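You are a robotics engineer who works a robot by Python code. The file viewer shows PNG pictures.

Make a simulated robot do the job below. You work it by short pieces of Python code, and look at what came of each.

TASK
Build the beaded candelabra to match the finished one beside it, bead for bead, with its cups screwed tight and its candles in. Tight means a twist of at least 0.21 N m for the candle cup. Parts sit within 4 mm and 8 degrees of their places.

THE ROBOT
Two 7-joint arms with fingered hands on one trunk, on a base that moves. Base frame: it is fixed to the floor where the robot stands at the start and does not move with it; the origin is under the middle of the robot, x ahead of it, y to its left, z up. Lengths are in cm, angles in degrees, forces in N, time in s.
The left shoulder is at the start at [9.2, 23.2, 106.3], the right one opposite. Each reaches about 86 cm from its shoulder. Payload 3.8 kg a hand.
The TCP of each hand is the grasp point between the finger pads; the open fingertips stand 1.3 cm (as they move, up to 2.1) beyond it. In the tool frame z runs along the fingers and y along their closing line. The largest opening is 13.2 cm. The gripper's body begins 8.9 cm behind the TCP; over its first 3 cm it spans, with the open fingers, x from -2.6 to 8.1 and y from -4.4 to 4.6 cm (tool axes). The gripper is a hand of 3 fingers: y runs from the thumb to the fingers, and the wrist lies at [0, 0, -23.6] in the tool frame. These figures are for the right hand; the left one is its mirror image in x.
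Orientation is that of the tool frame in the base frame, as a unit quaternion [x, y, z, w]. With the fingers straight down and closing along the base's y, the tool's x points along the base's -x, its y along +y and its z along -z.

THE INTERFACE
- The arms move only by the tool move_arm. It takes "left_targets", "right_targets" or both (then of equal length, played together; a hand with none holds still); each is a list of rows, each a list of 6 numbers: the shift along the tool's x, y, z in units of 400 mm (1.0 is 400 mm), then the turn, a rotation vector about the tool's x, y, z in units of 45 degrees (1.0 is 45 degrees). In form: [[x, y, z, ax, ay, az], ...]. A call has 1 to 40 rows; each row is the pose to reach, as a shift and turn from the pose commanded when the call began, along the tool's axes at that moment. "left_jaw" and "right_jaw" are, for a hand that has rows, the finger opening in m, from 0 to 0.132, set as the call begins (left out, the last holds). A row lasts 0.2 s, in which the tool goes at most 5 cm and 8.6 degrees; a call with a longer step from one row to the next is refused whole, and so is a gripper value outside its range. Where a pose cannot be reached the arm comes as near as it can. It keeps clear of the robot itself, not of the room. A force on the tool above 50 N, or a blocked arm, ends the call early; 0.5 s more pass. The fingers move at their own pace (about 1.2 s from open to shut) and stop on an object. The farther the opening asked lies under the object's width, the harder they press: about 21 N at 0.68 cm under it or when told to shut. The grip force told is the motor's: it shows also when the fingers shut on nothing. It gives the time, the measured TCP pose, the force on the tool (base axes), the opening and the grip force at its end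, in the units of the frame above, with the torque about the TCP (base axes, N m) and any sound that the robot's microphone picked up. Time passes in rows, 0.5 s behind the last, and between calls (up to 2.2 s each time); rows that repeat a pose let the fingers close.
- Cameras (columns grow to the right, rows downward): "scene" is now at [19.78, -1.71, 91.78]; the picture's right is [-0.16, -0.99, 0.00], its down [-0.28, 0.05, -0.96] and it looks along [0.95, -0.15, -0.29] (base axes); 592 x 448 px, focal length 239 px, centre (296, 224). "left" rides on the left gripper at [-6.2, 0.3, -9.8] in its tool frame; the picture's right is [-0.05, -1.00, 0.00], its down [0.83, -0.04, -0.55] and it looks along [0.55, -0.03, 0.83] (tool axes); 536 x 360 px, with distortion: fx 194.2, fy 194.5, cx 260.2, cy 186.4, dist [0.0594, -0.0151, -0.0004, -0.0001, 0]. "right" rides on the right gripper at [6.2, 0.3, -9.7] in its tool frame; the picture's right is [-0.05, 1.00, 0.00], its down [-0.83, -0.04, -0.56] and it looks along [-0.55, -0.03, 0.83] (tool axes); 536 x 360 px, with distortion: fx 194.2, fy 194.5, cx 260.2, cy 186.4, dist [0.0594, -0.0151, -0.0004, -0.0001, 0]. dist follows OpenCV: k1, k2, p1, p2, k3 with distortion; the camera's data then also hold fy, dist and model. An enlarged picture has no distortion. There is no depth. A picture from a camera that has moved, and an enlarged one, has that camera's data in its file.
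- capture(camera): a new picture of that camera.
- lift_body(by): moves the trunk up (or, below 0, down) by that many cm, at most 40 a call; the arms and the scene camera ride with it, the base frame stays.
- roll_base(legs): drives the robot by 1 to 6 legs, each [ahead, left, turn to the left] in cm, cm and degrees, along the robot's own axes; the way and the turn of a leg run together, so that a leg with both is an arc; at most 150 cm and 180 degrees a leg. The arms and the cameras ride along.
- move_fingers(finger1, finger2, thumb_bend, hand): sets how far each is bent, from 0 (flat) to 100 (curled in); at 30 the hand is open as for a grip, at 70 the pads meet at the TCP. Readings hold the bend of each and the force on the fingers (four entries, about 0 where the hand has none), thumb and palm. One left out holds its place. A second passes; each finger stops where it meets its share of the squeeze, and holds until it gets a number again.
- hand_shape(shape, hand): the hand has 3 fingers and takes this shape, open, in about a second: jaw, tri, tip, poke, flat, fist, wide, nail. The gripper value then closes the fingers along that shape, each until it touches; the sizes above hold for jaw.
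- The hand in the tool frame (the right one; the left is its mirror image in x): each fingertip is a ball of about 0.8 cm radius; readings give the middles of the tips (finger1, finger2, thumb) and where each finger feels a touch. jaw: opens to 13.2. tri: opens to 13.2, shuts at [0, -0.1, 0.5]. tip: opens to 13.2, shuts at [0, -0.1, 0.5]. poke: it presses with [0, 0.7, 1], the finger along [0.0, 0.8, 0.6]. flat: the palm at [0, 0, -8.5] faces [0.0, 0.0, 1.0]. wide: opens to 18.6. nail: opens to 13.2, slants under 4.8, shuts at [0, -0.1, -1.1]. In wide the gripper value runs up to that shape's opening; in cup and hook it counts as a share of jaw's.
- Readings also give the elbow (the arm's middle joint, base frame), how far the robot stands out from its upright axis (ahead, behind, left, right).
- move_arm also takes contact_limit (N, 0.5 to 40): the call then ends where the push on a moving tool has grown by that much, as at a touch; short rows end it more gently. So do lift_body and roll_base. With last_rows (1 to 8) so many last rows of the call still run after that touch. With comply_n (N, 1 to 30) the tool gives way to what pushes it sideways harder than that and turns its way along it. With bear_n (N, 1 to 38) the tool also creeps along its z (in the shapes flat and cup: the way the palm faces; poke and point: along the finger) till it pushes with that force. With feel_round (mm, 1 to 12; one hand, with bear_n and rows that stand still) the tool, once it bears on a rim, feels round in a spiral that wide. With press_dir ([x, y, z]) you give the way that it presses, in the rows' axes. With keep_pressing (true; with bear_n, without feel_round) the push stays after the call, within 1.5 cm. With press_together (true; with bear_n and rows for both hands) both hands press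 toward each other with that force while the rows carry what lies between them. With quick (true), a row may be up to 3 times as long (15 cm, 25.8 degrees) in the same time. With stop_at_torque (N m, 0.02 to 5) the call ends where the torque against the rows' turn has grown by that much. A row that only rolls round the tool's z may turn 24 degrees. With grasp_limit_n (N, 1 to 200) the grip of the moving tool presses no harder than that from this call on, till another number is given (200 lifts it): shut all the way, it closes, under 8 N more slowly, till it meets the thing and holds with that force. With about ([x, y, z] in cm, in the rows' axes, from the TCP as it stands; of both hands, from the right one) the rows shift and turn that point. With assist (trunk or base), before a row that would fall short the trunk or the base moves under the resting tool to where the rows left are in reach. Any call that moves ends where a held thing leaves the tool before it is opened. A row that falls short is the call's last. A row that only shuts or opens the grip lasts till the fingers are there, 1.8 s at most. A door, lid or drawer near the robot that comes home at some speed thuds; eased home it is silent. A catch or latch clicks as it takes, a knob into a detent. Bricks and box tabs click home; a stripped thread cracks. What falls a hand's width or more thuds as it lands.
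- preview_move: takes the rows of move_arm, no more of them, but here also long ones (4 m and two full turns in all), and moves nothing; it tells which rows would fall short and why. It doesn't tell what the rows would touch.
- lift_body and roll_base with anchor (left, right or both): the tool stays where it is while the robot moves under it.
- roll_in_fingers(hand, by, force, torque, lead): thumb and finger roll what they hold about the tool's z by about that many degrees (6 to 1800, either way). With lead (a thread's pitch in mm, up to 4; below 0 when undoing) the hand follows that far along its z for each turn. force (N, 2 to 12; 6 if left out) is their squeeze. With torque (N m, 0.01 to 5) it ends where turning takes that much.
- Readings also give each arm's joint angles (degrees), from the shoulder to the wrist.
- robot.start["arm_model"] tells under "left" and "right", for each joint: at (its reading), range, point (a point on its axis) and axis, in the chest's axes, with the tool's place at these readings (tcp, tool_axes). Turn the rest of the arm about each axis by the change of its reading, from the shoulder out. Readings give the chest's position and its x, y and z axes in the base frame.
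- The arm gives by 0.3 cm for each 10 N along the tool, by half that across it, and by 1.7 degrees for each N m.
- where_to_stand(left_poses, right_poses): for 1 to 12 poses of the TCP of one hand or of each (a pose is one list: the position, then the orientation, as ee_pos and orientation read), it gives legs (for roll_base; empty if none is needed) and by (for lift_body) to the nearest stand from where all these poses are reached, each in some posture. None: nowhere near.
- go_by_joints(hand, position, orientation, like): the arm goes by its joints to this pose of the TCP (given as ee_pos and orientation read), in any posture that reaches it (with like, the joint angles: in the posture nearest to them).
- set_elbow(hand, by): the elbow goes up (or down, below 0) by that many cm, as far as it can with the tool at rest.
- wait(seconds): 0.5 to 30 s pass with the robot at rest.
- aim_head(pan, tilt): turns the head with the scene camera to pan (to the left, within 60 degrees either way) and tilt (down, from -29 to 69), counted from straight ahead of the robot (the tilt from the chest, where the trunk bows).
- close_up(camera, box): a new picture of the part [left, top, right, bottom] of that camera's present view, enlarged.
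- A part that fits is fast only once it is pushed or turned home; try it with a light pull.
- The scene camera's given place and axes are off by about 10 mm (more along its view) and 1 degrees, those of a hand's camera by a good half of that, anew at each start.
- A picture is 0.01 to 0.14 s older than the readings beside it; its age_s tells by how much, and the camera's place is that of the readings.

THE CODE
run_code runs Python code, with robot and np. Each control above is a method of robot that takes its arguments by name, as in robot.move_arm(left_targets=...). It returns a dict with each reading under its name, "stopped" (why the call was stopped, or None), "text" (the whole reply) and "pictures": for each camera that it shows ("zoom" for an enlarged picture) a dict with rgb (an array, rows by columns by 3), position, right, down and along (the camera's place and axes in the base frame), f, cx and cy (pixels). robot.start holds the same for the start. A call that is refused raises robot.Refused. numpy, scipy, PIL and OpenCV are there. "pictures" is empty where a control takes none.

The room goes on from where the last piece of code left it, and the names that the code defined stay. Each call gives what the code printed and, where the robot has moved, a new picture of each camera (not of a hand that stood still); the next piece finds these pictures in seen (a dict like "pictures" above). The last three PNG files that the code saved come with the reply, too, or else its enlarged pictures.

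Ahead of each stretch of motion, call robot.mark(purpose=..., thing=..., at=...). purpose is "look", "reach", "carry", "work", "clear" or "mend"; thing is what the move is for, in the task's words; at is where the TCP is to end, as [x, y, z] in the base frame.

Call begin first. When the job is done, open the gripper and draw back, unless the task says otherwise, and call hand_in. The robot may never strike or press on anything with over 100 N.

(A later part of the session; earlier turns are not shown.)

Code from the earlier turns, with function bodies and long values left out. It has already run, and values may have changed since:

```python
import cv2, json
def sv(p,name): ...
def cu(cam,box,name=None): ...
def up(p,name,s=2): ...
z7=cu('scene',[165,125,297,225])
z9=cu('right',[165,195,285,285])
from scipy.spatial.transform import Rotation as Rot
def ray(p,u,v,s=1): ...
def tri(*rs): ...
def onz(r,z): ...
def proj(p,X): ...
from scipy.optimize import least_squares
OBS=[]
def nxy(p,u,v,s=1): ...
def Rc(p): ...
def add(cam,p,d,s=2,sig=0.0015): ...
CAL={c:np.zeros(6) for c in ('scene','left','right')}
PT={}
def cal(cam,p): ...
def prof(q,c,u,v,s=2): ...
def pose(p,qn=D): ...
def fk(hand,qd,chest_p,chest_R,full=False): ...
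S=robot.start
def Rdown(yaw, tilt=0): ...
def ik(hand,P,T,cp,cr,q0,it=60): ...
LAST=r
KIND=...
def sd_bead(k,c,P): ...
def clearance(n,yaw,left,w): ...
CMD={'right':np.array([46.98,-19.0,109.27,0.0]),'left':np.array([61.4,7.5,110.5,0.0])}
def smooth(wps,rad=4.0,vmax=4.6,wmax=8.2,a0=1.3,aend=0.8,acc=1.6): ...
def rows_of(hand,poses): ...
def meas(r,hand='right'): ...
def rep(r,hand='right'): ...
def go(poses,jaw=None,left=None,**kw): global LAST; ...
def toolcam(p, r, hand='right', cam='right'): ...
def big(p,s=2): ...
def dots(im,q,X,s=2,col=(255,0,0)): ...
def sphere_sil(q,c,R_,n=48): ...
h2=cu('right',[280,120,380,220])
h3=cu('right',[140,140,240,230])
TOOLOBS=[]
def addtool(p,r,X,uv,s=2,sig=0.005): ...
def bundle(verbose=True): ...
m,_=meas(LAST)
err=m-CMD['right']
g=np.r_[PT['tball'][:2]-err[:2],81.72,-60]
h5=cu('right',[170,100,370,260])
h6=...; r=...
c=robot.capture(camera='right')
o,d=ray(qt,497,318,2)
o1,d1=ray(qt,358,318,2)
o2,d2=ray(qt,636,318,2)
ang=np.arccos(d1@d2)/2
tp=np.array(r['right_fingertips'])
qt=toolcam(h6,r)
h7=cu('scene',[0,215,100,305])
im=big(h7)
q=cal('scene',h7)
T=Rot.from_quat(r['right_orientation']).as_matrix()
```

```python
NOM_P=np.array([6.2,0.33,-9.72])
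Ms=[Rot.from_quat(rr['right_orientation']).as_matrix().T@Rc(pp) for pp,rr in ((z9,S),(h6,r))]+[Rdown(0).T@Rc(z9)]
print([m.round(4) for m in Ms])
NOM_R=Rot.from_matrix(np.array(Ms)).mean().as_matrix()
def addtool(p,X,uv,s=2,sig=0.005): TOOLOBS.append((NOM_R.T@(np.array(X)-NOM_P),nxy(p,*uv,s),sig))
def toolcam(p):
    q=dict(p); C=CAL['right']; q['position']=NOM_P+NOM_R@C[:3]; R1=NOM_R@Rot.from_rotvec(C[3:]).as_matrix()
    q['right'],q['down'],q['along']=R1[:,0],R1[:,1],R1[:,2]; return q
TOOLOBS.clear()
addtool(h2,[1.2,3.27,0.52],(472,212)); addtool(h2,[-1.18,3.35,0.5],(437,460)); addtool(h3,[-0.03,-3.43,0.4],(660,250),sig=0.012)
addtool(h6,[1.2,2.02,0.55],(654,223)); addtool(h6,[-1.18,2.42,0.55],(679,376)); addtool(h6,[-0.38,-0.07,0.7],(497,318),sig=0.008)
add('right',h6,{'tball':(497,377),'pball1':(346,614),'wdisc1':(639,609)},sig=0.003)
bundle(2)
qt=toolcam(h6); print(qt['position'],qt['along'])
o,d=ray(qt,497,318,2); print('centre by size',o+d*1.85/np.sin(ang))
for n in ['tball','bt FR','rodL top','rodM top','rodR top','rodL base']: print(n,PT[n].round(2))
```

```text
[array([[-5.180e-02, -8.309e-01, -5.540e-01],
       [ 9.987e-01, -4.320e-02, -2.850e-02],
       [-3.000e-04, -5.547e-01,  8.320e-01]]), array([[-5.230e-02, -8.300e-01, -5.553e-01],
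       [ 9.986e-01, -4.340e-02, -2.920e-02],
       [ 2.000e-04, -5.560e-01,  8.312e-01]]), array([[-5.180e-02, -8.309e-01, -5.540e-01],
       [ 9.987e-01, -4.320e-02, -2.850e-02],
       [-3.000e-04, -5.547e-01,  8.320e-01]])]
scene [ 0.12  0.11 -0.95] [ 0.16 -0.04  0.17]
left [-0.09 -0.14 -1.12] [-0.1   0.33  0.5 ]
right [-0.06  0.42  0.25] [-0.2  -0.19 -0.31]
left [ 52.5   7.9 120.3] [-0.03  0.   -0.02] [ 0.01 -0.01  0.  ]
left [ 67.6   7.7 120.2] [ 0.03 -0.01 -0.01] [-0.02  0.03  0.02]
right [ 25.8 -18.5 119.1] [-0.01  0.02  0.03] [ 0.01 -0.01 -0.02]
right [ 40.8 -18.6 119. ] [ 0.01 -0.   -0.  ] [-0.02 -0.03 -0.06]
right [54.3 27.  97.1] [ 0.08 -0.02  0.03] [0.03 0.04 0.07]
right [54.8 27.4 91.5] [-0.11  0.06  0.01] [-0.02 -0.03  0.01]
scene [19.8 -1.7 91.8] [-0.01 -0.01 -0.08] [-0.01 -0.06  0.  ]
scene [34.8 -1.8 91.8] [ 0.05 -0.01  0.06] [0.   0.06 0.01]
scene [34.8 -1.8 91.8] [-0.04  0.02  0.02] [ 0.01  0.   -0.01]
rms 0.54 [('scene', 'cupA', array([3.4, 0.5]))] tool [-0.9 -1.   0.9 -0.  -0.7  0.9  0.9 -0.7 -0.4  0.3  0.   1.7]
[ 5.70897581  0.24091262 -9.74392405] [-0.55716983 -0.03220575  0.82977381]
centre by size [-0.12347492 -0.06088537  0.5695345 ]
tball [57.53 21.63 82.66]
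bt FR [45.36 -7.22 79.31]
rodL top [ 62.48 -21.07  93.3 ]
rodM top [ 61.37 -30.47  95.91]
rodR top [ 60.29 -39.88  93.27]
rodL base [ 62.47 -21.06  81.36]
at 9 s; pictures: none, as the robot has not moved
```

```python
YR=-45
c0=CMD['right'].copy(); off=Rdown(YR)@np.array([-0.25,-0.06,0])
hv=np.r_[PT['rodL top'][:2]-off[:2],97.6,YR]
P=smooth([c0,c0+[0,0,8,0],[59,-6,100.5,-48],[hv[0]-0.3,hv[1]+2.5,100,YR],hv],rad=[5,10,2.5],a0=0.8)
print(P.round(1))
robot.mark(purpose='carry',thing='teal ball bead',at=list(hv[:3]))
r=go(P,jaw=0,grasp_limit_n=11)
h8=cu('right',[190,70,330,220]); up(h8,'a1.png',2)
s8=cu('scene',[370,100,470,180]); up(s8,'a2.png',2)
```

```text
[[ 57.3  21.7  82.5 -60. ]
 [ 57.3  21.7  84.7 -60. ]
 [ 57.4  20.9  88.3 -59.6]
 [ 57.6  17.8  91.2 -58.3]
 [ 57.8  13.8  92.8 -56.6]
 [ 58.    9.8  94.4 -54.8]
 [ 58.3   5.7  95.9 -53.1]
 [ 58.5   1.7  97.5 -51.4]
 [ 58.9  -2.4  98.8 -49.7]
 [ 59.4  -6.5  99.8 -48.2]
 [ 60.2 -10.8 100.3 -46.9]
 [ 61.2 -15.  100.1 -45.8]
 [ 62.  -18.5  99.4 -45.1]
 [ 62.3 -20.3  98.1 -45. ]
 [ 62.3 -20.9  97.6 -45. ]]
t 12.4 stop: None | pos [ 62.11 -20.9   97.75 -45.43] err [-0.23 -0.05  0.15 -0.43] tilt [-0.09 -0.21] F [-0.5, -0.2, -0.7] Tq [-0.01, -0.01, 0.03] w 2.84 gf 7.6
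   tips [[1.15, 1.98, 0.49], [-1.17, 2.31, 0.55], [0.0, -2.4, 0.36]] ff [3.5, 4.0, 0.0, 0.0, 6.9, 0.1] q [130.2, 77.8, -76.8, 108.7, 111.7, -97.4, 16.5] chest [19.7, -0.05, 104.93]
    ["right joints allow a turn about the tool's z of: [160.0, -190.0]", 'right_touch: [[0.78, 1.55, 0.6], [-0.79, 1.94, 0.6], [-0.05, -1.75, 0.44]]']
at 12 s; pictures: scene, right, a1.png, a2.png
```

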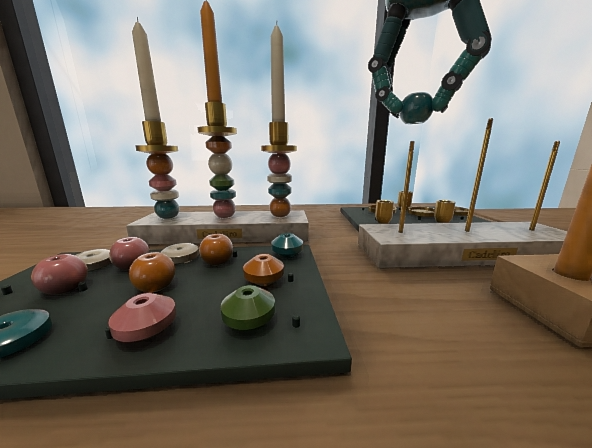

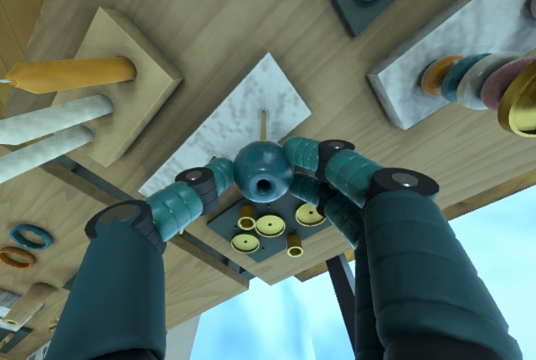

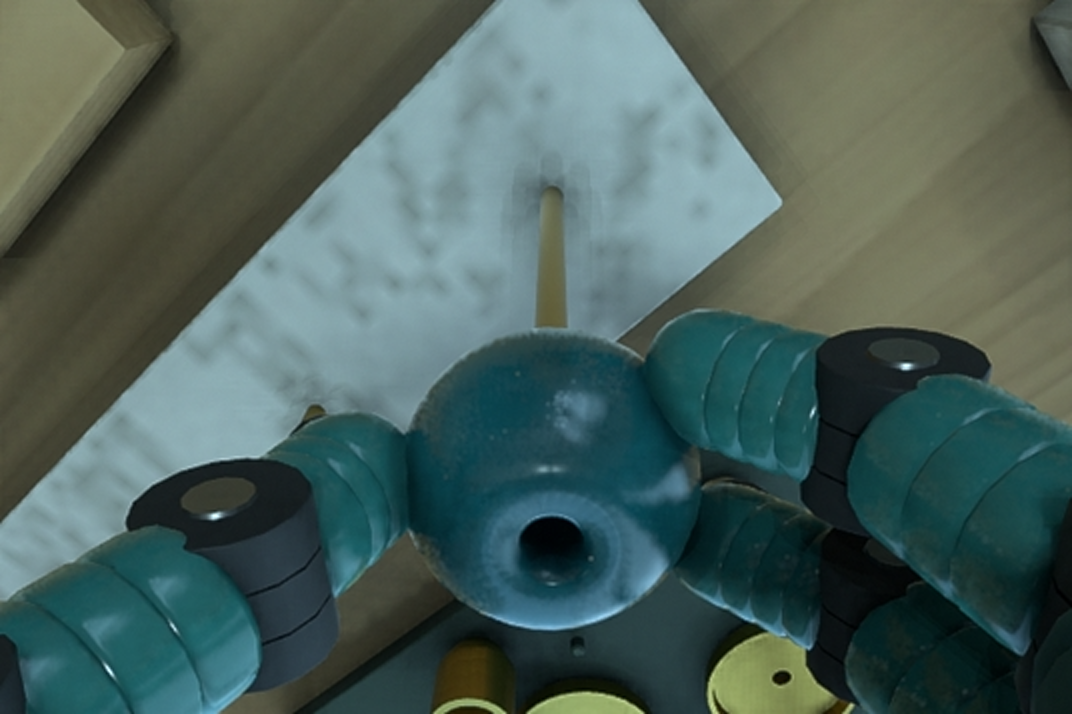

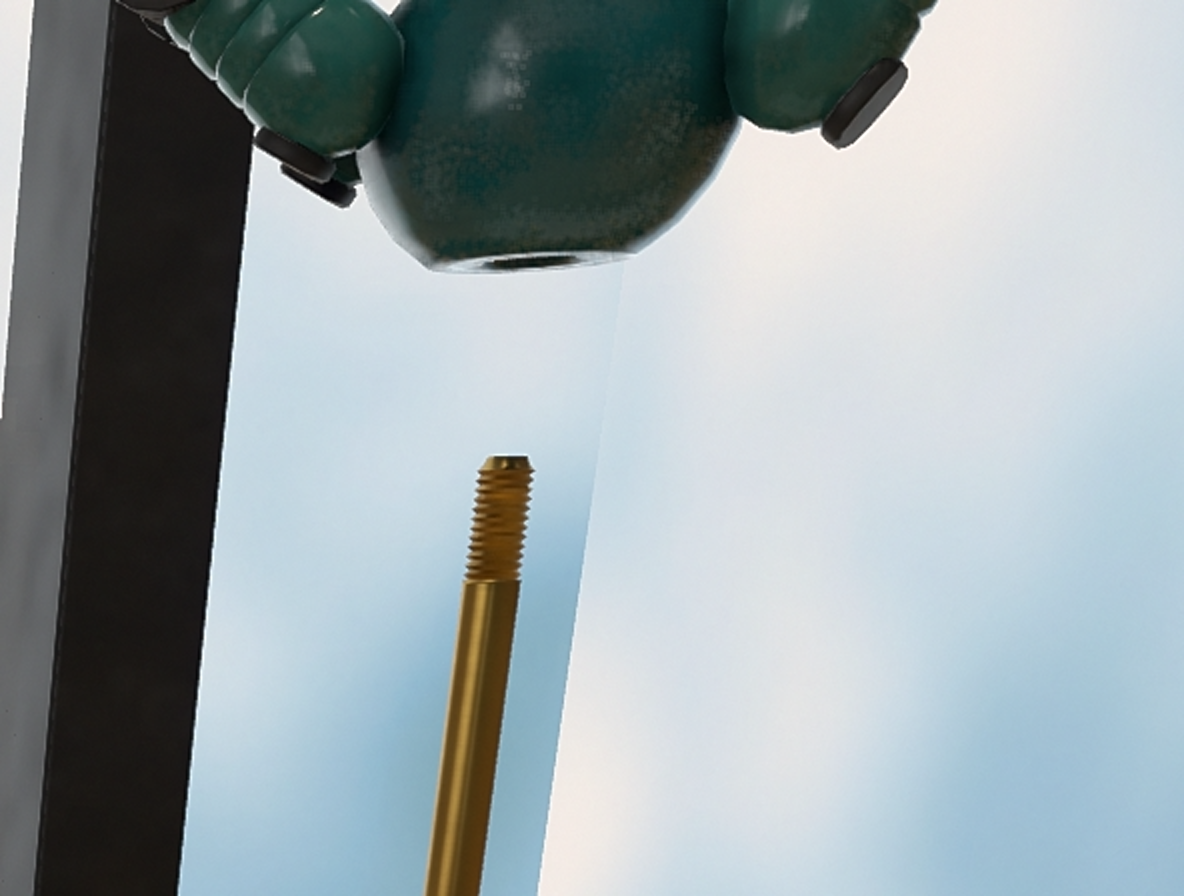

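```python
from scipy.spatial import ConvexHull
from scipy.ndimage import map_coordinates, gaussian_filter
TH=np.linspace(0,2*np.pi,96,endpoint=False)
def rings(prof): return np.concatenate([np.c_[r_*np.cos(TH),r_*np.sin(TH),np.full(len(TH),z_)] for r_,z_ in prof])
def ballprof(R_,H): a=np.arcsin(H/2/R_); t=np.linspace(-a,a,11); return list(zip(R_*np.cos(t),R_*np.sin(t)))
def conprof(R_,H,band,rf): return [(rf,-H/2),(R_,-band/2),(R_,band/2),(rf,H/2)]
def pj(q,X):
    X=X-q['position']; z=X@q['along']
    return np.stack([q['cx']-.5+q['f']*(X@q['right'])/z,q['cy']-.5+q['f']*(X@q['down'])/z],1)
def sil(q,X,step=4):
    # outline samples of a convex point set: index pair, weight, outward normal
    uv=pj(q,X); v=ConvexHull(uv).vertices; a=uv[v]; b=np.roll(a,-1,0); L=np.linalg.norm(b-a,axis=1); cs=np.r_[0,np.cumsum(L)]
    s=np.arange(0,cs[-1],step); i=np.searchsorted(cs,s,'right')-1; w=(s-cs[i])/L[i]; d=(b-a)[i]/L[i,None]
    return v[i],np.roll(v,-1)[i],w,np.c_[d[:,1],-d[:,0]]
def prep(p):
    if '_g' not in p: p['_g']=[gaussian_filter(np.sqrt(p['rgb'][...,c].astype(float)+8)*16,0.8) for c in range(3)]
    return p['_g']
def edge(p,uv,n,W):
    G=prep(p); t=np.arange(-W-1,W+1.01,0.5); xy=uv[:,None]+t[None,:,None]*n[:,None]; tg=np.c_[-n[:,1],n[:,0]]
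    I=np.stack([sum(map_coordinates(g,[xy[...,1]+k*tg[:,None,1],xy[...,0]+k*tg[:,None,0]],order=1,mode='nearest') for k in (-1,0,1))/3 for g in G],-1)
    D=np.linalg.norm(I[:,2:]-I[:,:-2],axis=-1); t=t[1:-1]
    k=np.argmax(D*np.exp(-0.5*(t/(0.8*W))**2),1); k=np.clip(k,1,len(t)-2); ii=np.arange(len(k))
    for _ in range(3): k=np.clip(k+(D[ii,k+1]>D[ii,k]).astype(int)-(D[ii,k-1]>D[ii,k]).astype(int),1,len(t)-2)
    a,b,c=D[ii,k-1],D[ii,k],D[ii,k+1]; o=np.clip(0.5*(a-c)/np.minimum(a-2*b+c,-1e-6),-1,1)
    h,w=p['rgb'].shape[:2]; ok=(uv[:,0]>3)&(uv[:,0]<w-4)&(uv[:,1]>3)&(uv[:,1]<h-4)&(b>3.0)
    return t[k]+0.5*o,ok,b
def fit_outline(x0,sig0,build,Ws=(10,6,4,2.5,2),step=4):
    # build(x) -> list of (picture, camera, points, keep(uv,X,n) or None, mode)
    x=np.array(x0,float)
    for W in Ws:
        M=[]
        for p,q,X,keep,mode in build(x):
            if mode=='hull': i,j,w,n=sil(q,X,step)
            else:
                uv=pj(q,X); i=np.arange(len(X)-1); j=i+1; w=np.full(len(i),.5); d=uv[j]-uv[i]; d/=np.linalg.norm(d,axis=1)[:,None]+1e-9; n=np.c_[d[:,1],-d[:,0]]
            Y=X[i]*(1-w[:,None])+X[j]*w[:,None]; uv=pj(q,Y); t,ok,b=edge(p,uv,n,W)
            if keep is not None: ok&=keep(uv,Y,n)
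            M.append((i[ok],j[ok],w[ok],n[ok],(uv+t[:,None]*n)[ok]))
        def res(x,split=False):
            r=[((pj(q,X[i]*(1-w[:,None])+X[j]*w[:,None])-e)*n).sum(1) for (p,q,X,_,_),(i,j,w,n,e) in zip(build(x),M)]
            if split: return r
            r=np.concatenate(r); c=max(0.6,W/4); r=np.sign(r)*c*np.sqrt(np.log1p((r/c)**2))
            return np.r_[r/1.0,(x-x0)/sig0]
        x=least_squares(res,x,x_scale=np.array(sig0),max_nfev=15).x
    return x,M,res(x,True)
def overlay(items,M,p,s=2):
    im=big(p,s)
    for (pp,q,X,_,mode),(i,j,w,n,e) in zip(items,M):
        if pp is not p: continue
        for u,v in pj(q,X[i]*(1-w[:,None])+X[j]*w[:,None]): cv2.circle(im,(int(((u+.5)*s-.5)*8),int(((v+.5)*s-.5)*8)),8,(255,0,0),-1,cv2.LINE_AA,3)
    return im
# shapes from the model's right stack
q=cal('scene',z7); ax=PT['rodL base']-PT['rodR base']; ax/=np.linalg.norm(ax)
mR=(PT['mb FR']+PT['mb BR'])/2+ax*((PT['rodR base']-(PT['base FR']+PT['base BR'])/2)@ax); lat=np.array([0,1,0]); zb=mR[2]
side=lambda uv,Y,n:np.abs(n[:,0])>0.35
items=[];Ms_=[]
for nm,zc,pf,x0 in (('ball',1.65,lambda x:ballprof(x[0],3.2),[1.85]),('bic',4.63,lambda x:conprof(*x),[1.96,2.66,.7,.85]),('disc',6.74,lambda x:conprof(x[0],1.56,x[1],x[2]),[2.06,.8,1.0]),('ball2',9.17,lambda x:ballprof(x[0],3.2),[1.85])):
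    bd=lambda x:[(z7,q,rings(pf(x[2:]))+mR+lat*x[0]+[0,0,zc+x[1]],side,'hull')]
    x,M,rs=fit_outline(np.r_[0,0,x0],np.r_[.3,.3,[.05]*len(x0)],bd,step=2); print(nm,x.round(3),len(rs[0]),np.median(np.abs(rs[0])).round(2)); items+=bd(x);Ms_+=M
sv(overlay(items,Ms_,z7)[:,780:],'a1.png')
```

```text
ball [-1.00e-03 -4.60e-02  1.86e+00] 78 0.15
bic [ 0.    -0.134  1.954  2.648  0.719  0.831] 76 0.19
disc [-0.005 -0.211  2.057  0.795  0.995] 30 0.34
ball2 [-0.014 -0.323  1.86 ] 79 0.15
at 12 s; pictures: a1.png
```

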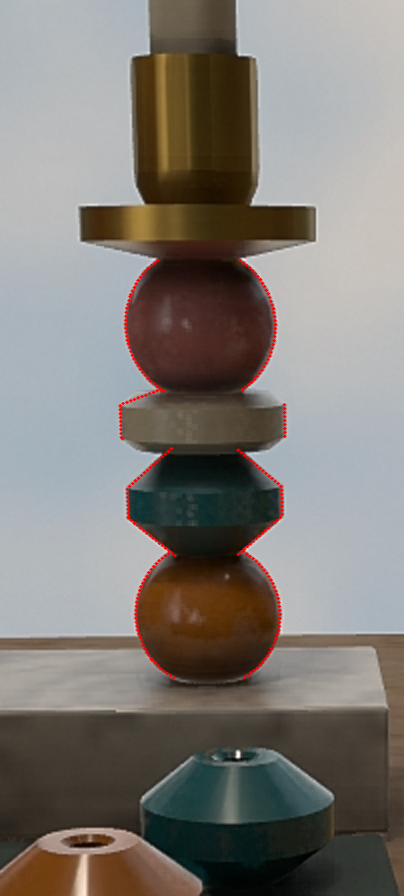

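```python
h9=cu('right',[110,30,410,290]); up(h9,'a1.png',2)
s9=cu('scene',[355,80,575,270]); up(s9,'a2.png',2)
```

```text
at 12 s; pictures: a1.png, a2.png
```

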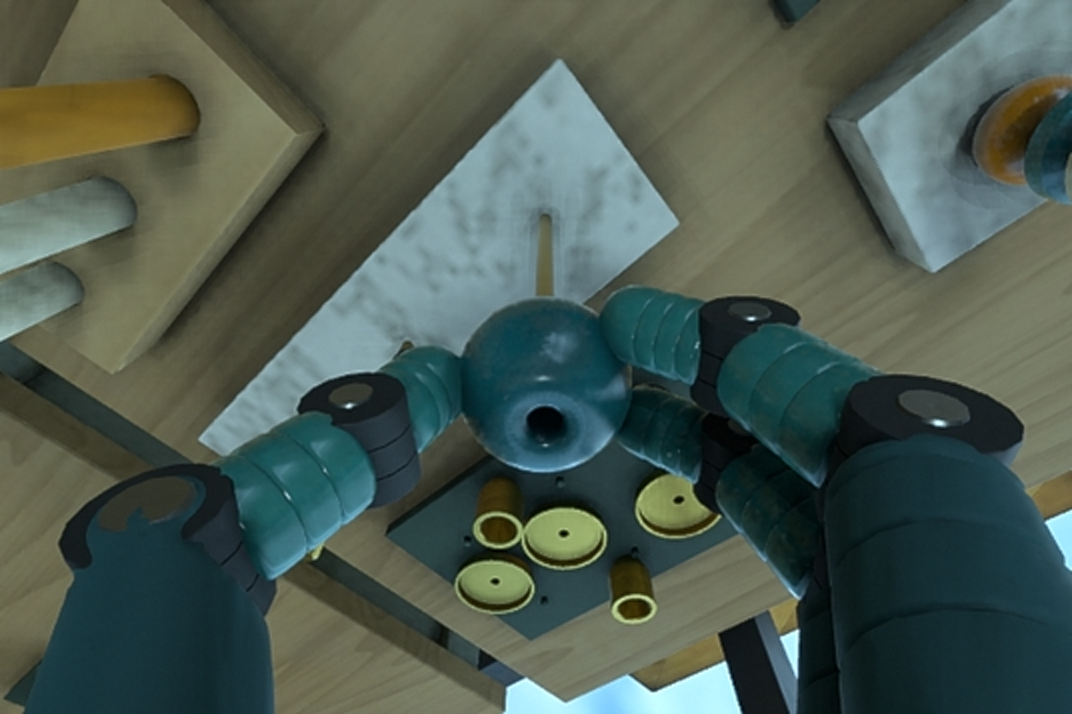

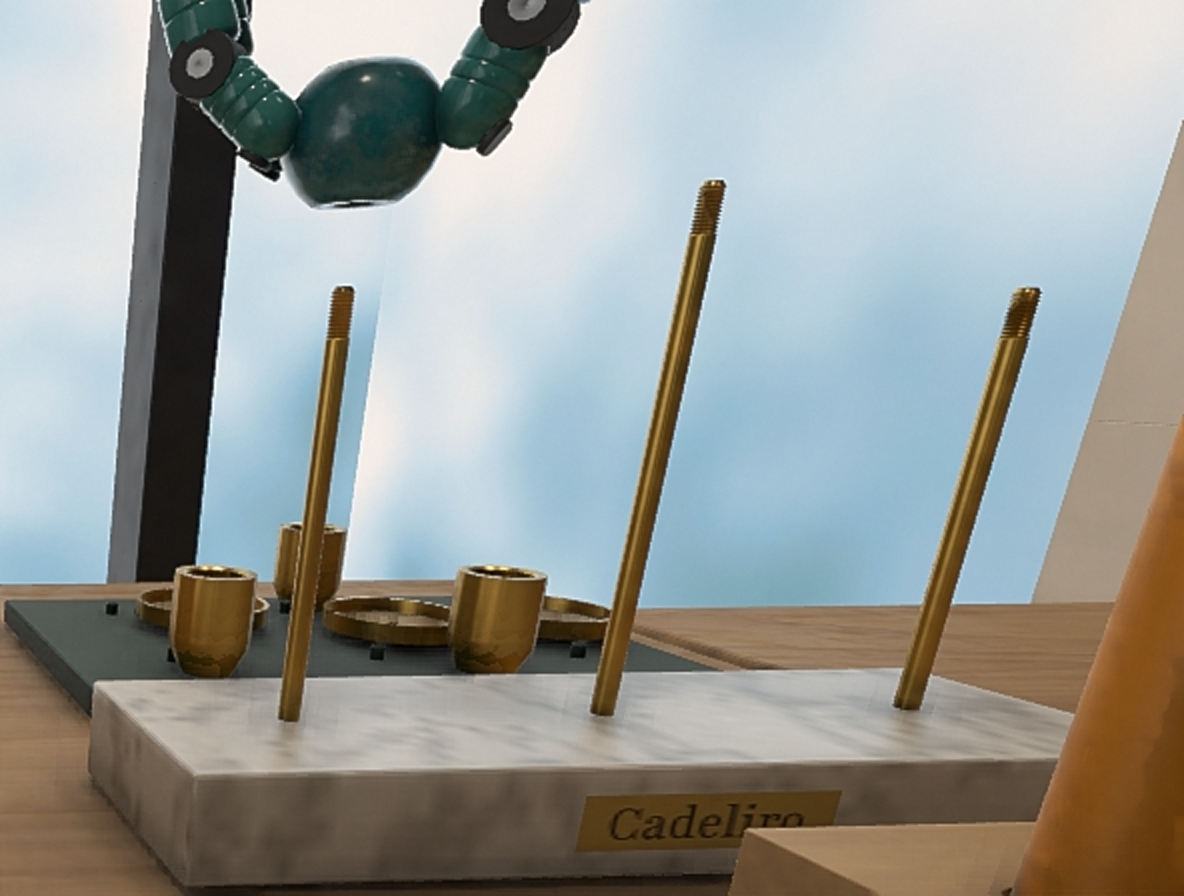

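```python
add('right',h9,{'base FL':(559,58),'base BL':(680,224),'base FR':(198,440),'rodL base':(545,219),'cb BL':(298,134),'mb FR':(858,121),'mb BR':(934,272),'cupC':(498,529),'cupB':(633,608),'panB':(563,534),'panC':(495,581),'panA':(679,499),'cpeg1':(468,542),'cpeg2':(560,483),'cpeg3':(545,602)},sig=0.002)
add('scene',s9,{'rodL top':(344,287),'rodL base':(289,718),'rodM top':(714,181),'rodM base':(602,712),'rodR top':(1030,288),'rodR base':(907,706),'base FL':(195,775),'base BL':(94,683),'cupC':(502,571),'cupB':(313,527),'cb BL':(746,830)})
OBS[:]=[o for o in OBS if not(o[4]=='cupA' and o[0]=='scene' and o[1][0]<25)]
bundle(2)
for n in ['base FL','base BL','base FR','base BR','rodL top','rodM top','rodR top','rodL base']: print(n,PT[n].round(2))
def seg(a,b,n=40): return np.linspace(a,b,n)
def adj(q,d):
    q=dict(q); dR=Rot.from_rotvec(d[3:]).as_matrix(); q['position']=q['position']+d[:3]
    for k in ('right','down','along'): q[k]=dR@q[k]
    return q
def worldcam(qt,P,T):
    q=dict(qt); q['position']=P+T@qt['position']
    for k in ('right','down','along'): q[k]=T@qt[k]
    return q
def finger_spheres(r):
    out=[]
    for i,t_ in enumerate(np.array(r['right_fingertips'])):
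        s=1 if i<2 else -1
        for dy,dz,R_ in ((0,0,.9),(.6,-.55,.95),(1.2,-1.1,1.0),(1.8,-1.7,1.35),(2.3,-2.8,1.2),(2.7,-3.8,1.25),(3.0,-5,1.6),(2.6,-6.5,1.5),(2.2,-8,1.5)):
            out.append((t_+[0,s*dy,dz],R_))
        out.append((t_+[0,s*.5,.6],.55))
    return out
def unmasked(q,sph,Y,pad=0.08,behind=False):
    d=Y-q['position']; L=np.linalg.norm(d,axis=1); d=d/L[:,None]; ok=np.ones(len(Y),bool)
    for c,R_ in sph:
        v=c-q['position']; t=d@v; ok&=~((np.sqrt(np.maximum(v@v-t*t,0))<R_+pad)&((t<L+R_)|behind))
    return ok
PROF={'ball':ballprof(1.86,3.2),'bic':conprof(1.955,2.6,.72,.83),'disc':conprof(2.057,1.46,.8,1.0)}
HH={'ball':3.2,'bic':2.6,'disc':1.46}
RR={k:rings(v) for k,v in PROF.items()}
STACK={'L':0.0,'M':0.0,'R':0.0}
def hover_fit(kind,rod,r,hp,sp,b0,extra=None,sigb=(.3,.3,.3,.04,.04)):
    P0=np.array(r['right_ee_pos']); T0=Rot.from_quat(r['right_orientation']).as_matrix(); qt=toolcam(hp); qs0=cal('scene',sp); fs=finger_spheres(r)
    C=[PT[k] for k in ('base FL','base BL','base FR')]; C.append(C[1]+C[2]-C[0])
    rods={k:rings([(.262,STACK[k]+.4),(.262,PT['rod%s top'%k][2]-PT['rodL base'][2]-1.3)])+np.r_[PT['rod%s top'%k][:2],PT['rodL base'][2]] for k in 'LMR'}
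    tips={k:rings([(.29,-.5),(.29,-.13),(.19,0)])+PT['rod%s top'%k] for k in 'LMR'}
    def pose(x):
        T=Rot.from_rotvec(x[3:6]).as_matrix()@T0; P=P0+x[:3]
        B=P+T@x[12:15]; Rb=T@Rot.from_rotvec([x[15],x[16],0]).as_matrix()@np.diag([-1,1,-1])
        return P,T,B,Rb
    def build(x):
        P,T,B,Rb=pose(x); qh=worldcam(qt,P,T); qs=adj(qs0,x[6:12]); X=RR[kind]@Rb.T+B
        sph=[(P+T@c,R_) for c,R_ in fs]; own=sph+[(B,np.linalg.norm(RR[kind],axis=1).max())]
        st=[(np.r_[PT['rod%s top'%k][:2],PT['rodL base'][2]+h],2.9 if STACK[k]>10.6+2.6*(k=='M') and h>STACK[k]-1.2 else 2.15) for k in 'LMR' for h in np.arange(1,STACK[k],1.0)]
        it=[(hp,qh,X,lambda uv,Y,n:unmasked(qh,sph,Y),'hull'),(sp,qs,X,lambda uv,Y,n:unmasked(qs,sph,Y,behind=True),'hull')]
        for k in 'LMR':
            it.append((sp,qs,tips[k],lambda uv,Y,n:n[:,1]<-0.8,'hull'))
            if STACK[k]<PT['rod%s top'%k][2]-PT['rodL base'][2]-2: it.append((sp,qs,rods[k],lambda uv,Y,n:(np.abs(n[:,0])>0.9)&(Y[:,2]>84)&unmasked(qs,own+st,Y),'hull'))
        if STACK[rod]<6: it.append((hp,qh,rods[rod],lambda uv,Y,n:(np.abs(n[:,0])>0.95)&unmasked(qh,own+st,Y),'hull'))
        for a,b in ((0,1),(0,2),(1,3),(2,3)): it.append((hp,qh,seg(C[a],C[b],30 if (a,b) in((0,1),(2,3)) else 70),lambda uv,Y,n:unmasked(qh,own+st,Y,.2),'line'))
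        if extra: it+=extra(P,T,B,Rb,qh,qs,sph)
        return it
    x0=np.r_[np.zeros(12),b0,0,0]; sg=np.r_[[.15]*3,[.002]*3,[.08]*3,[.0015]*3,sigb]
    x,M,rs=fit_outline(x0,sg,build,Ws=(12,7,4,2.5,2))
    P,T,B,Rb=pose(x); it=build(x)
    print('tool corr',x[:3].round(2),np.degrees(x[3:6]).round(2),'scene corr',x[6:9].round(2),np.degrees(x[9:12]).round(2))
    print('bead in tool',x[12:15].round(2),'axis tilt',np.degrees(Rb[:2,2]).round(1),'n',[len(a) for a in rs][:2],'med',[round(float(np.median(np.abs(a))),2) for a in rs if len(a)])
    bot=B-Rb[:,2]*HH[kind]/2; d=PT['rod%s top'%rod]-bot
    print('bottom->tip',d.round(2),'centre->tip',(PT['rod%s top'%rod]-B).round(2))
    return dict(x=x,P=P,T=T,B=B,Rb=Rb,d=d,it=it,M=M)
F=hover_fit('ball','L',r,h9,s9,[-.2,-.05,.6])
sv(overlay(F['it'],F['M'],h9),'a1.png'); sv(overlay(F['it'],F['M'],s9),'a2.png')
```

```text
scene [ 0.12  0.12 -0.94] [ 0.2  -0.03  0.17]
left [-0.08 -0.09 -1.12] [-0.03  0.33  0.52]
right [-0.06  0.42  0.24] [-0.24 -0.22 -0.3 ]
left [ 52.5   7.9 120.3] [-0.03 -0.   -0.02] [ 0.01 -0.01 -0.  ]
left [ 67.6   7.7 120.2] [ 0.03 -0.01 -0.01] [-0.01  0.02  0.03]
right [ 25.8 -18.5 119.1] [-0.01  0.01  0.04] [ 0.01  0.   -0.02]
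right [ 40.8 -18.6 119. ] [-0.01 -0.   -0.  ] [-0.01 -0.   -0.06]
right [54.3 27.  97.1] [ 0.09 -0.02  0.03] [0.03 0.05 0.07]
right [54.8 27.4 91.5] [-0.1   0.06  0.02] [-0.02 -0.03  0.01]
right [ 58.1 -16.2 107.3] [ 0.01 -0.01 -0.02] [-0.02 -0.04  0.01]
scene [19.8 -1.7 91.8] [ 0.01 -0.   -0.09] [-0.01 -0.09 -0.01]
scene [34.8 -1.8 91.7] [-0.03 -0.01  0.03] [0.01 0.02 0.03]
scene [34.8 -1.8 91.8] [ 0.04 -0.01  0.05] [0.   0.06 0.  ]
scene [34.8 -1.8 91.8] [-0.03  0.02  0.  ] [-0.    0.01 -0.02]
rms 0.51 [] tool [-0.9 -1.   0.9 -0.  -0.6  0.9  0.9 -0.6 -0.4  0.3  0.   1.7]
base FL [ 58.77 -16.16  81.37]
base BL [ 67.11 -17.05  81.35]
base FR [ 55.66 -43.79  81.37]
base BR [ 63.95 -44.78  81.37]
rodL top [ 62.46 -21.08  93.32]
rodM top [ 61.36 -30.48  95.92]
rodR top [ 60.27 -39.9   93.29]
rodL base [ 62.45 -21.06  81.38]
tool corr [ 0.03  0.07 -0.28] [-0.14  0.12  0.11] scene corr [0.02 0.03 0.02] [-0.02  0.01  0.01]
bead in tool [-0.17  0.07  0.57] axis tilt [-1.9  1. ] n [44, 44] med [0.21, 0.36, 0.34, 0.24, 0.07, 0.1, 0.06, 0.14, 0.44, 0.13, 0.11, 0.74]
bottom->tip [ 0.1  -0.14 -1.98] centre->tip [ 0.15 -0.17 -3.58]
at 12 s; pictures: a1.png, a2.png
```

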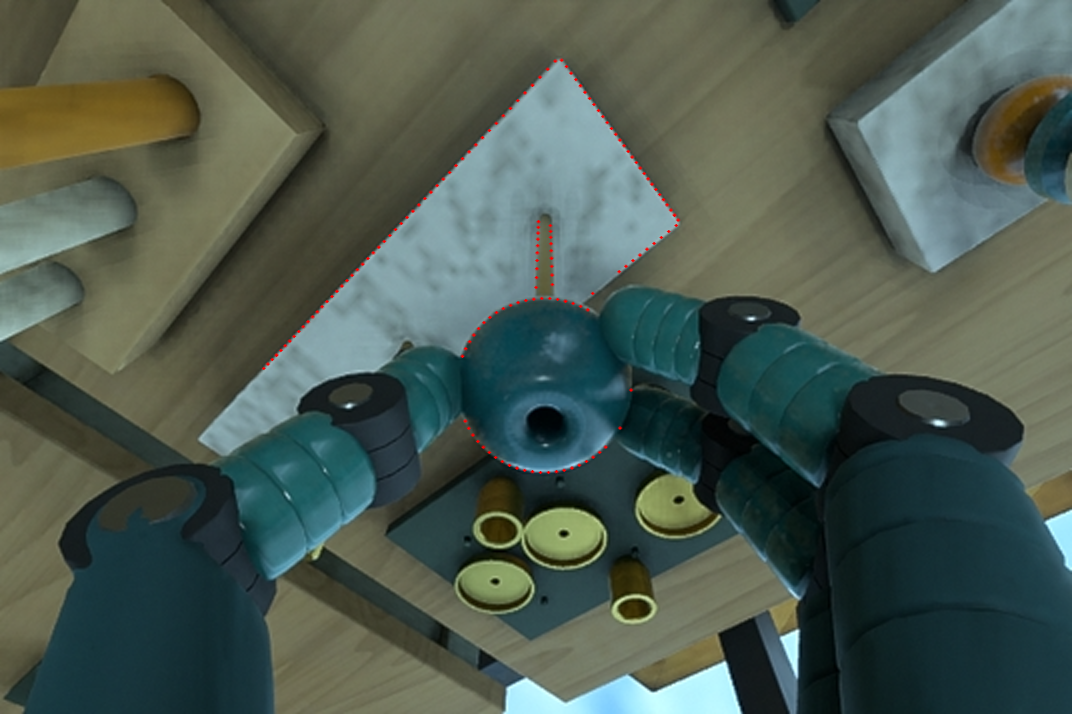

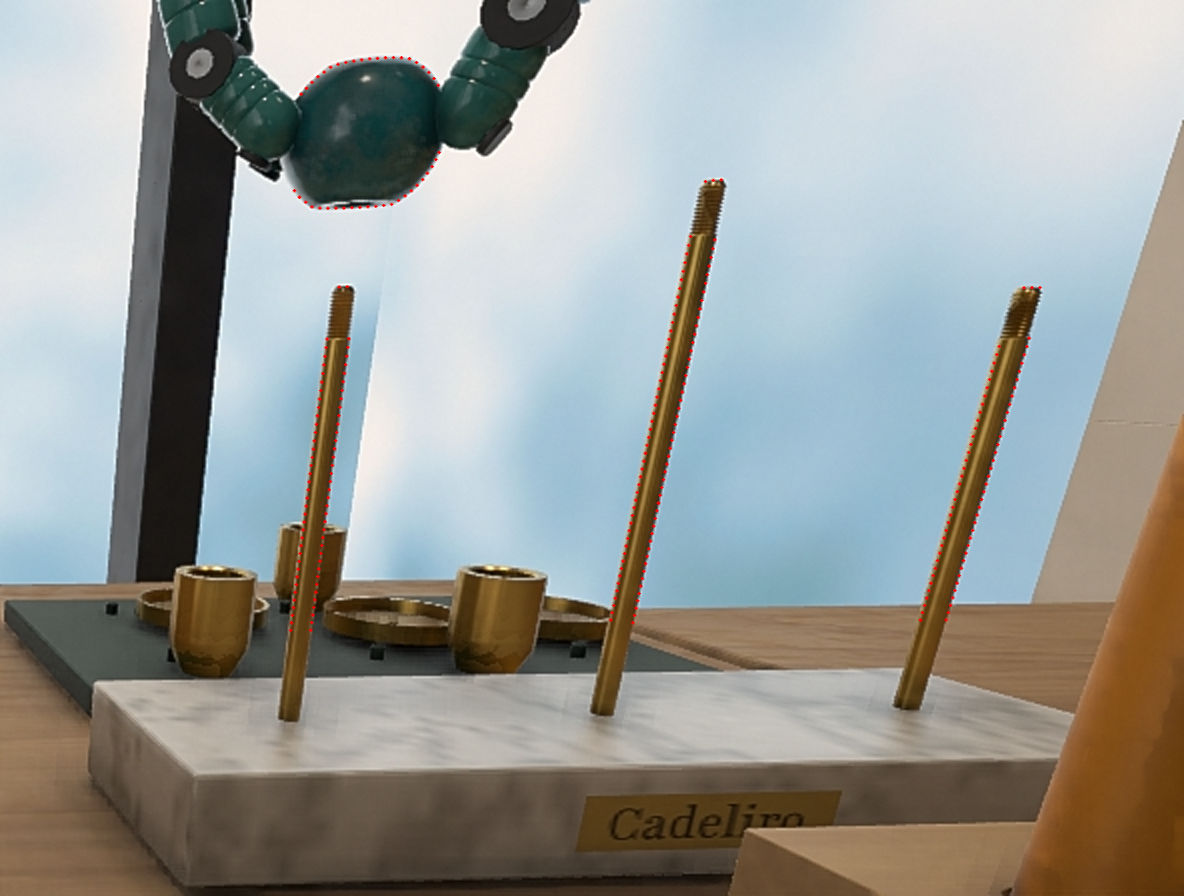

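```python
c0=CMD['right'].copy(); a=c0+[0.12,-0.15,-1.0,0]; b=a.copy(); b[2]=85.45
zs=np.r_[a[2],95.8,95.3,94.9,94.2,93,91,89,87,86,85.45]
P=np.array([[a[0],a[1],z,a[3]] for z in zs])
robot.mark(purpose='carry',thing='teal ball bead',at=list(b[:3]))
r=go(P,contact_limit=5)
s10=cu('scene',[355,80,575,270]); up(s10,'a1.png',2)
```

```text
t 17.7 stop: None | pos [ 62.33 -21.14  85.44 -45.43] err [-0.13 -0.14 -0.01 -0.43] tilt [-0.34 -0.23] F [0.3, -0.2, -1.0] Tq [0.01, -0.02, -0.01] w 2.89 gf 7.7
   tips [[1.15, 1.98, 0.49], [-1.17, 2.31, 0.55], [0.0, -2.4, 0.36]] ff [3.9, 4.2, 0.1, 0.0, 7.0, 0.0] q [118.0, 77.3, -82.2, 115.1, 100.1, -83.8, 18.7] chest [19.71, -0.05, 104.9]
    ["right joints allow a turn about the tool's z of: [150.0, -190.0]", 'right_touch: [[0.82, 1.5, 0.51], [-0.72, 1.8, 0.58], [0.09, -1.78, 0.47]]']
at 18 s; pictures: scene, right, a1.png
```

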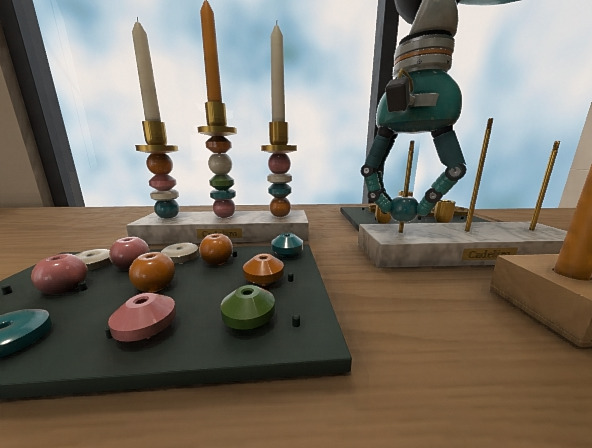

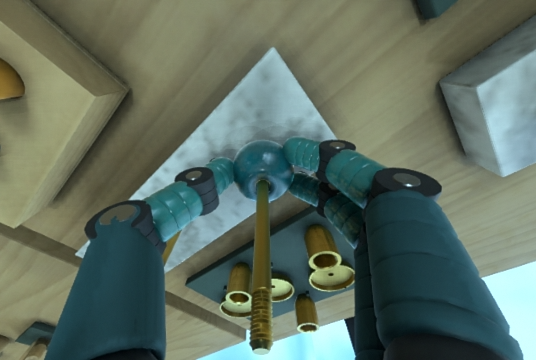

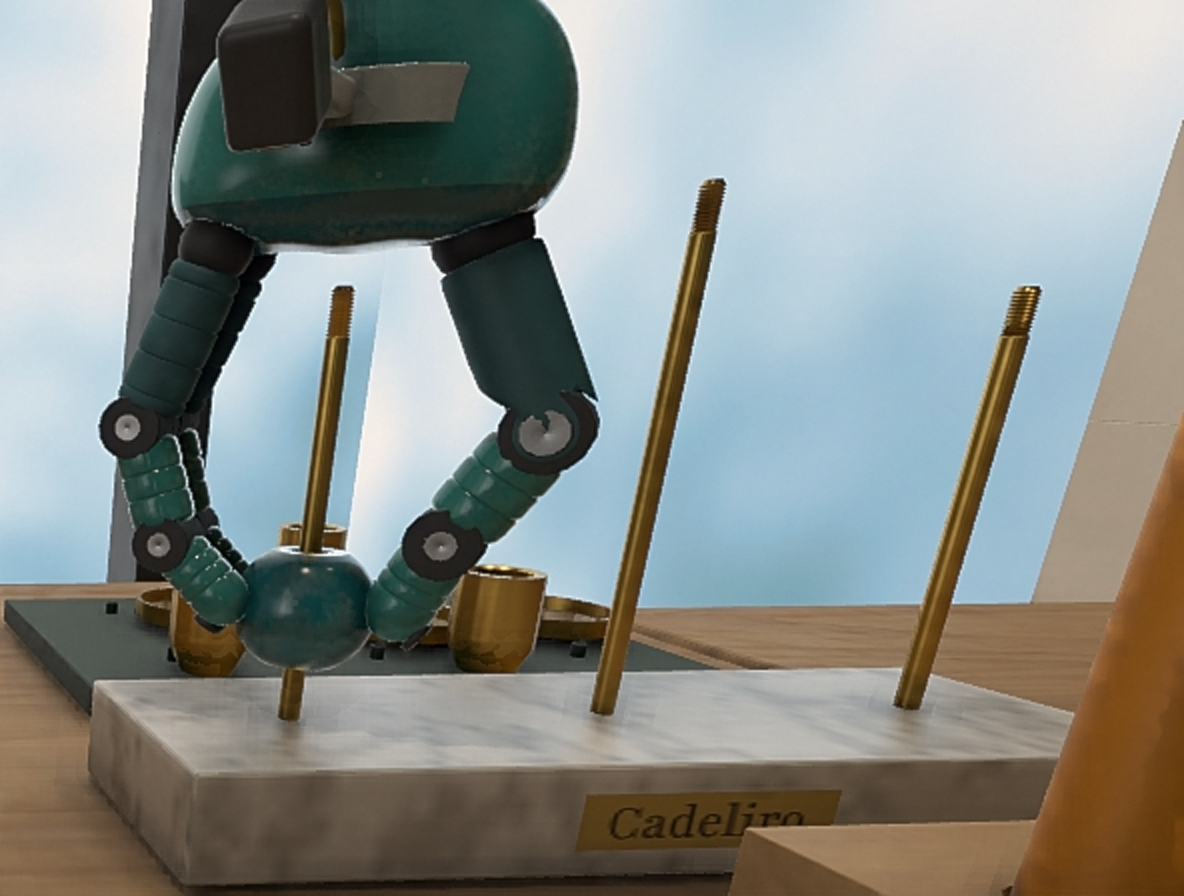

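```python
TRAY=PT['bt FR'][2]; print(TRAY)
PT['peg8']=np.r_[PT['tball'][:2],80.1]
GH={'ball':1.62,'bic':1.33,'disc':0.98}
def sd_bead(k,c,P):
    rr=np.linalg.norm(P[:,:2]-c[:2],axis=1); dz=np.abs(P[:,2]-TRAY-HH[k]/2)
    pr=np.array([(a,b) for a,b in PROF[k] if b>=0]+[(0,HH[k]/2)]); pr=np.vstack([[pr[0,0],0],pr]); pp=np.concatenate([np.linspace(a,b,8) for a,b in zip(pr[:-1],pr[1:])])
    return np.hypot(rr[:,None]-pp[:,0],dz[:,None]-pp[:,1]).min(1)*np.where((rr<np.interp(dz,pr[:-1,1],pr[:-1,0]))&(dz<HH[k]/2),-1,1)
def fingermodel(Rb,extra):
    S_=[]
    for x,s in ((1.2,1),(-1.2,1),(0,-1)):
        yc=np.sqrt((Rb+.8)**2-x*x)
        for y in np.linspace(yc,Rb+extra/2+.82,3):
            ch=[(0,0,.82),(.85,-.75,.88),(1.7,-1.5,1.0),(2.2,-2.6,1.0)] if s>0 else [(0,0,.85),(.6,-.9,.9),(1.2,-1.8,1.1),(2.0,-2.9,1.05)]
            for dy,dz,R_ in ch+[(.55,.6,.35)]: S_.append([x,s*(y+dy),dz,R_])
    return np.array(S_)
YW=np.arange(-150,46,5)
def clear_table(n,extra=0.9):
    k=KIND[n]; FM=fingermodel(max(a for a,b in PROF[k]),extra); out={}
    Ps=[np.r_[PT[n][:2],TRAY+GH[k]]+FM[:,:3]@Rdown(y).T for y in YW]
    for m in KIND:
        if m!=n: out[m]=np.array([(sd_bead(KIND[m],PT[m],P)-FM[:,3]).min() for P in Ps])
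    pegs=[m for m in PT if m.startswith('peg')]
    out['peg']=np.array([min((np.hypot(np.maximum(np.linalg.norm(P[:,:2]-PT[m][:2],axis=1)-.25,0),np.maximum(P[:,2]-TRAY-.83,0))-FM[:,3]).min() for m in pegs) for P in Ps])
    return out
CT={n:clear_table(n) for n in KIND if n!='tball'}
NEED={'L':['wdisc','pbic','oball'],'M':['pball','tdisc','gbic','wball','obic'],'R':['oball','tbic','wdisc','pball']}
from functools import lru_cache
@lru_cache(None)
def best(left,st):
    if not left: return 0,()
    res=[]
    for ri,rod in enumerate('LMR'):
        if st[ri]<len(NEED[rod]):
            for n in left:
                if n.startswith(NEED[rod][st[ri]]):
                    c=np.min([CT[n]['peg']]+[CT[n][m] for m in left if m!=n],0)
                    cost=10*np.maximum(0.7-c,0)**2+np.abs(YW+90)/300; i=np.argmin(cost)
                    s2=list(st);s2[ri]+=1; v,pl=best(tuple(m for m in left if m!=n),tuple(s2))
                    res.append((v+cost[i],((n,rod,int(YW[i]),round(float(c[i]),2)),)+pl))
    return min(res)
v,PLAN=best(tuple(CT),(0,0,0)); print(v); [print(p,PT[p[0]].round(2)) for p in PLAN];
```

```text
79.3143271187223
0.8271901131614319
('oball1', 'R', -95, 0.62) [56.46  8.43 82.65]
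('tbic', 'R', -90, 1.14) [62.07 -5.24 82.  ]
('wdisc2', 'R', -90, 2.11) [63.1   7.9  80.87]
('pball2', 'M', -105, 0.58) [61.78 12.74 82.67]
('pball1', 'R', 30, 0.71) [57.47 16.88 82.67]
('tdisc', 'M', -90, 1.14) [50.42 15.56 80.86]
('gbic', 'M', -50, 0.86) [49.91 -0.71 81.99]
('wball', 'M', -90, 1.82) [50.94 22.13 82.66]
('obic', 'M', -90, 1.48) [55.84 -2.06 82.  ]
('wdisc1', 'L', -90, 1.23) [62.6  17.29 80.86]
('pbic', 'L', -90, 1.84) [50.03  6.62 81.98]
('oball2', 'L', -85, 0.68) [61.33  3.26 82.67]
at 18 s; pictures: none, as the robot has not moved
```

```python
ZB=0.15
BASEZ=PT['rodL base'][2]
def brief(r):
    m,T=meas(r); s=f"t {r['t']} stop {r['stopped']} pos {m.round(2)} err {(m-CMD['right']).round(2)} F {r['right_force']} Tq {r['right_torque']} w {r['right_width']} gf {r['right_gripper_force']} ff {r['right_finger forces']}"
    ex=[l for l in r['text'].split('\n') if not l.startswith(('left','right','t:','trunk travel','robot x','stands out','chest ','head pan'))]
    print(s,ex if ex else '')
rep_full=rep; rep=lambda r,hand='right':brief(r)
def release(name,ztop,jaw,hold=2):
    c=CMD['right'].copy(); e=c.copy(); e[2]=ztop
    robot.mark(purpose='clear',thing=name,at=list(e[:3]))
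    return go(np.vstack([[c]*hold,smooth([c,e],a0=1.0,aend=2.0)]),jaw=jaw)
NAME={'tball':'teal ball bead','pball':'pink ball bead','oball':'orange ball bead','wball':'white ball bead','tbic':'teal double-cone bead','obic':'orange double-cone bead','gbic':'green double-cone bead','pbic':'pink double-cone bead','tdisc':'teal disc bead','wdisc':'white disc bead'}
nm_=lambda n:NAME[n.rstrip('12')]
OPEN={'ball':4.6,'bic':4.8,'disc':5.0}
def reach_bead(n,yaw,dz=0):
    k=KIND[n]; c=CMD['right'].copy(); g=np.r_[PT[n][:2],TRAY+GH[k]+0.5+ZB+dz,yaw]
    a=g.copy(); a[2]=89.5
    mid=np.r_[min(60.5,(c[0]+g[0])/2+2),-15,max(99.5,c[2]),c[3]+(yaw-c[3])*abs(c[1]+15)/abs(c[1]-g[1])]
    wp=[c,mid,a,g]; rad=[8,4]
    if c[1]>-25: mid[1]=c[1]+4; mid[2]=c[2]+0.5; mid[3]=c[3]; mid[0]=c[0]-0.5; rad=[3,4]
    P=smooth(wp,rad=rad,aend=0.5,acc=1.3)
    robot.mark(purpose='reach',thing=nm_(n),at=list(g[:3]))
    return go(P,jaw=OPEN[k])
def look_grasp(k,r,b0=(0,0,0.5),name='a1.png'):
    hp=cu('right',[185,105,345,245]); qt=toolcam(hp); fs=finger_spheres(r)
    bd=lambda x:[(hp,qt,RR[k]*[-1,1,-1]+x,lambda uv,Y,n:unmasked(qt,fs,Y),'hull')]
    x,M,rs=fit_outline(np.array(b0,float),np.array([.5,.5,.3]),bd,Ws=(22,12,6,3,2))
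    print('in tool',x.round(2),len(rs[0]),np.median(np.abs(rs[0])).round(2)); sv(overlay(bd(x),M,hp,1),name); return x
r=release('teal ball bead',96.5,4.6); STACK['L']=3.2
r=reach_bead('oball1',-95)
bt=look_grasp('ball',r)
```

```text
t 20.4 stop None pos [ 62.51 -21.05  96.67 -45.28] err [ 0.05 -0.05  0.17 -0.28] F [0.4, 0.6, -0.3] Tq [-0.01, 0.0, 0.01] w 4.44 gf 0.0 ff [0.0, 0.1, 0.0, 0.0, 0.0, 0.1] 
t 23.0 stop None pos [ 56.52   8.34  81.8  -95.19] err [ 0.06 -0.09  0.22 -0.19] F [0.2, 0.9, 0.0] Tq [-0.03, 0.02, 0.02] w 4.44 gf 0.0 ff [0.1, 0.1, 0.0, 0.0, 0.1, 0.1] 
in tool [ 0.04 -0.05  0.56] 127 0.18
at 23 s; pictures: scene, right, a1.png
```

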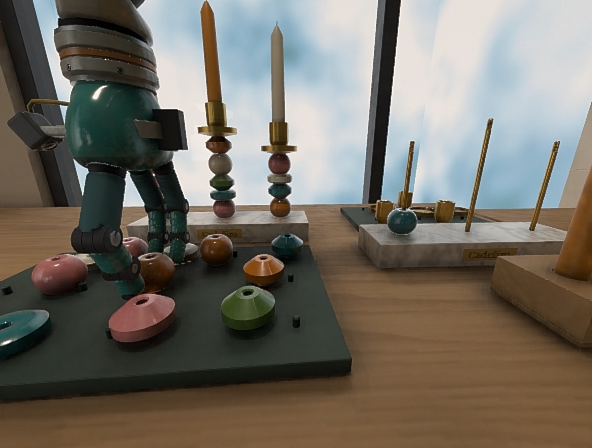

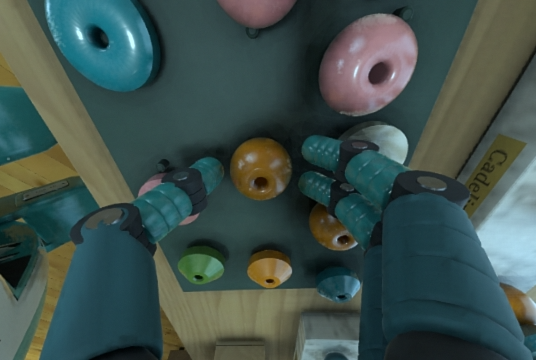

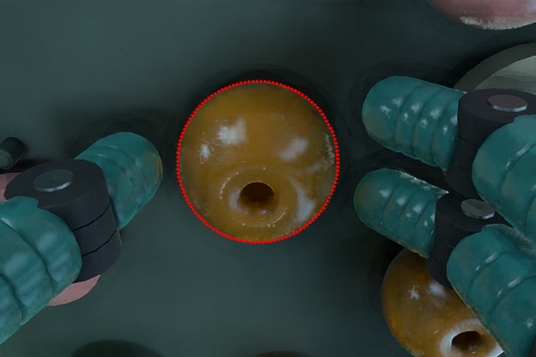

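```python
s11=cu('scene',[0,20,260,300]); im=big(s11); q=cal('scene',s11)
P0=np.array(r['right_ee_pos']); T0=Rot.from_quat(r['right_orientation']).as_matrix()
for x in (-8,-6,-4,-2.6,0,2.6,6.2,8.1):
    dots(im,q,[P0+T0@[x,0,z] for z in (-8.9,-10,-11,-11.9)],col=(255,255,0) if x in(-2.6,8.1) else (255,0,0))
sv(im,'a1.png')
```

```text
at 23 s; pictures: a1.png
```

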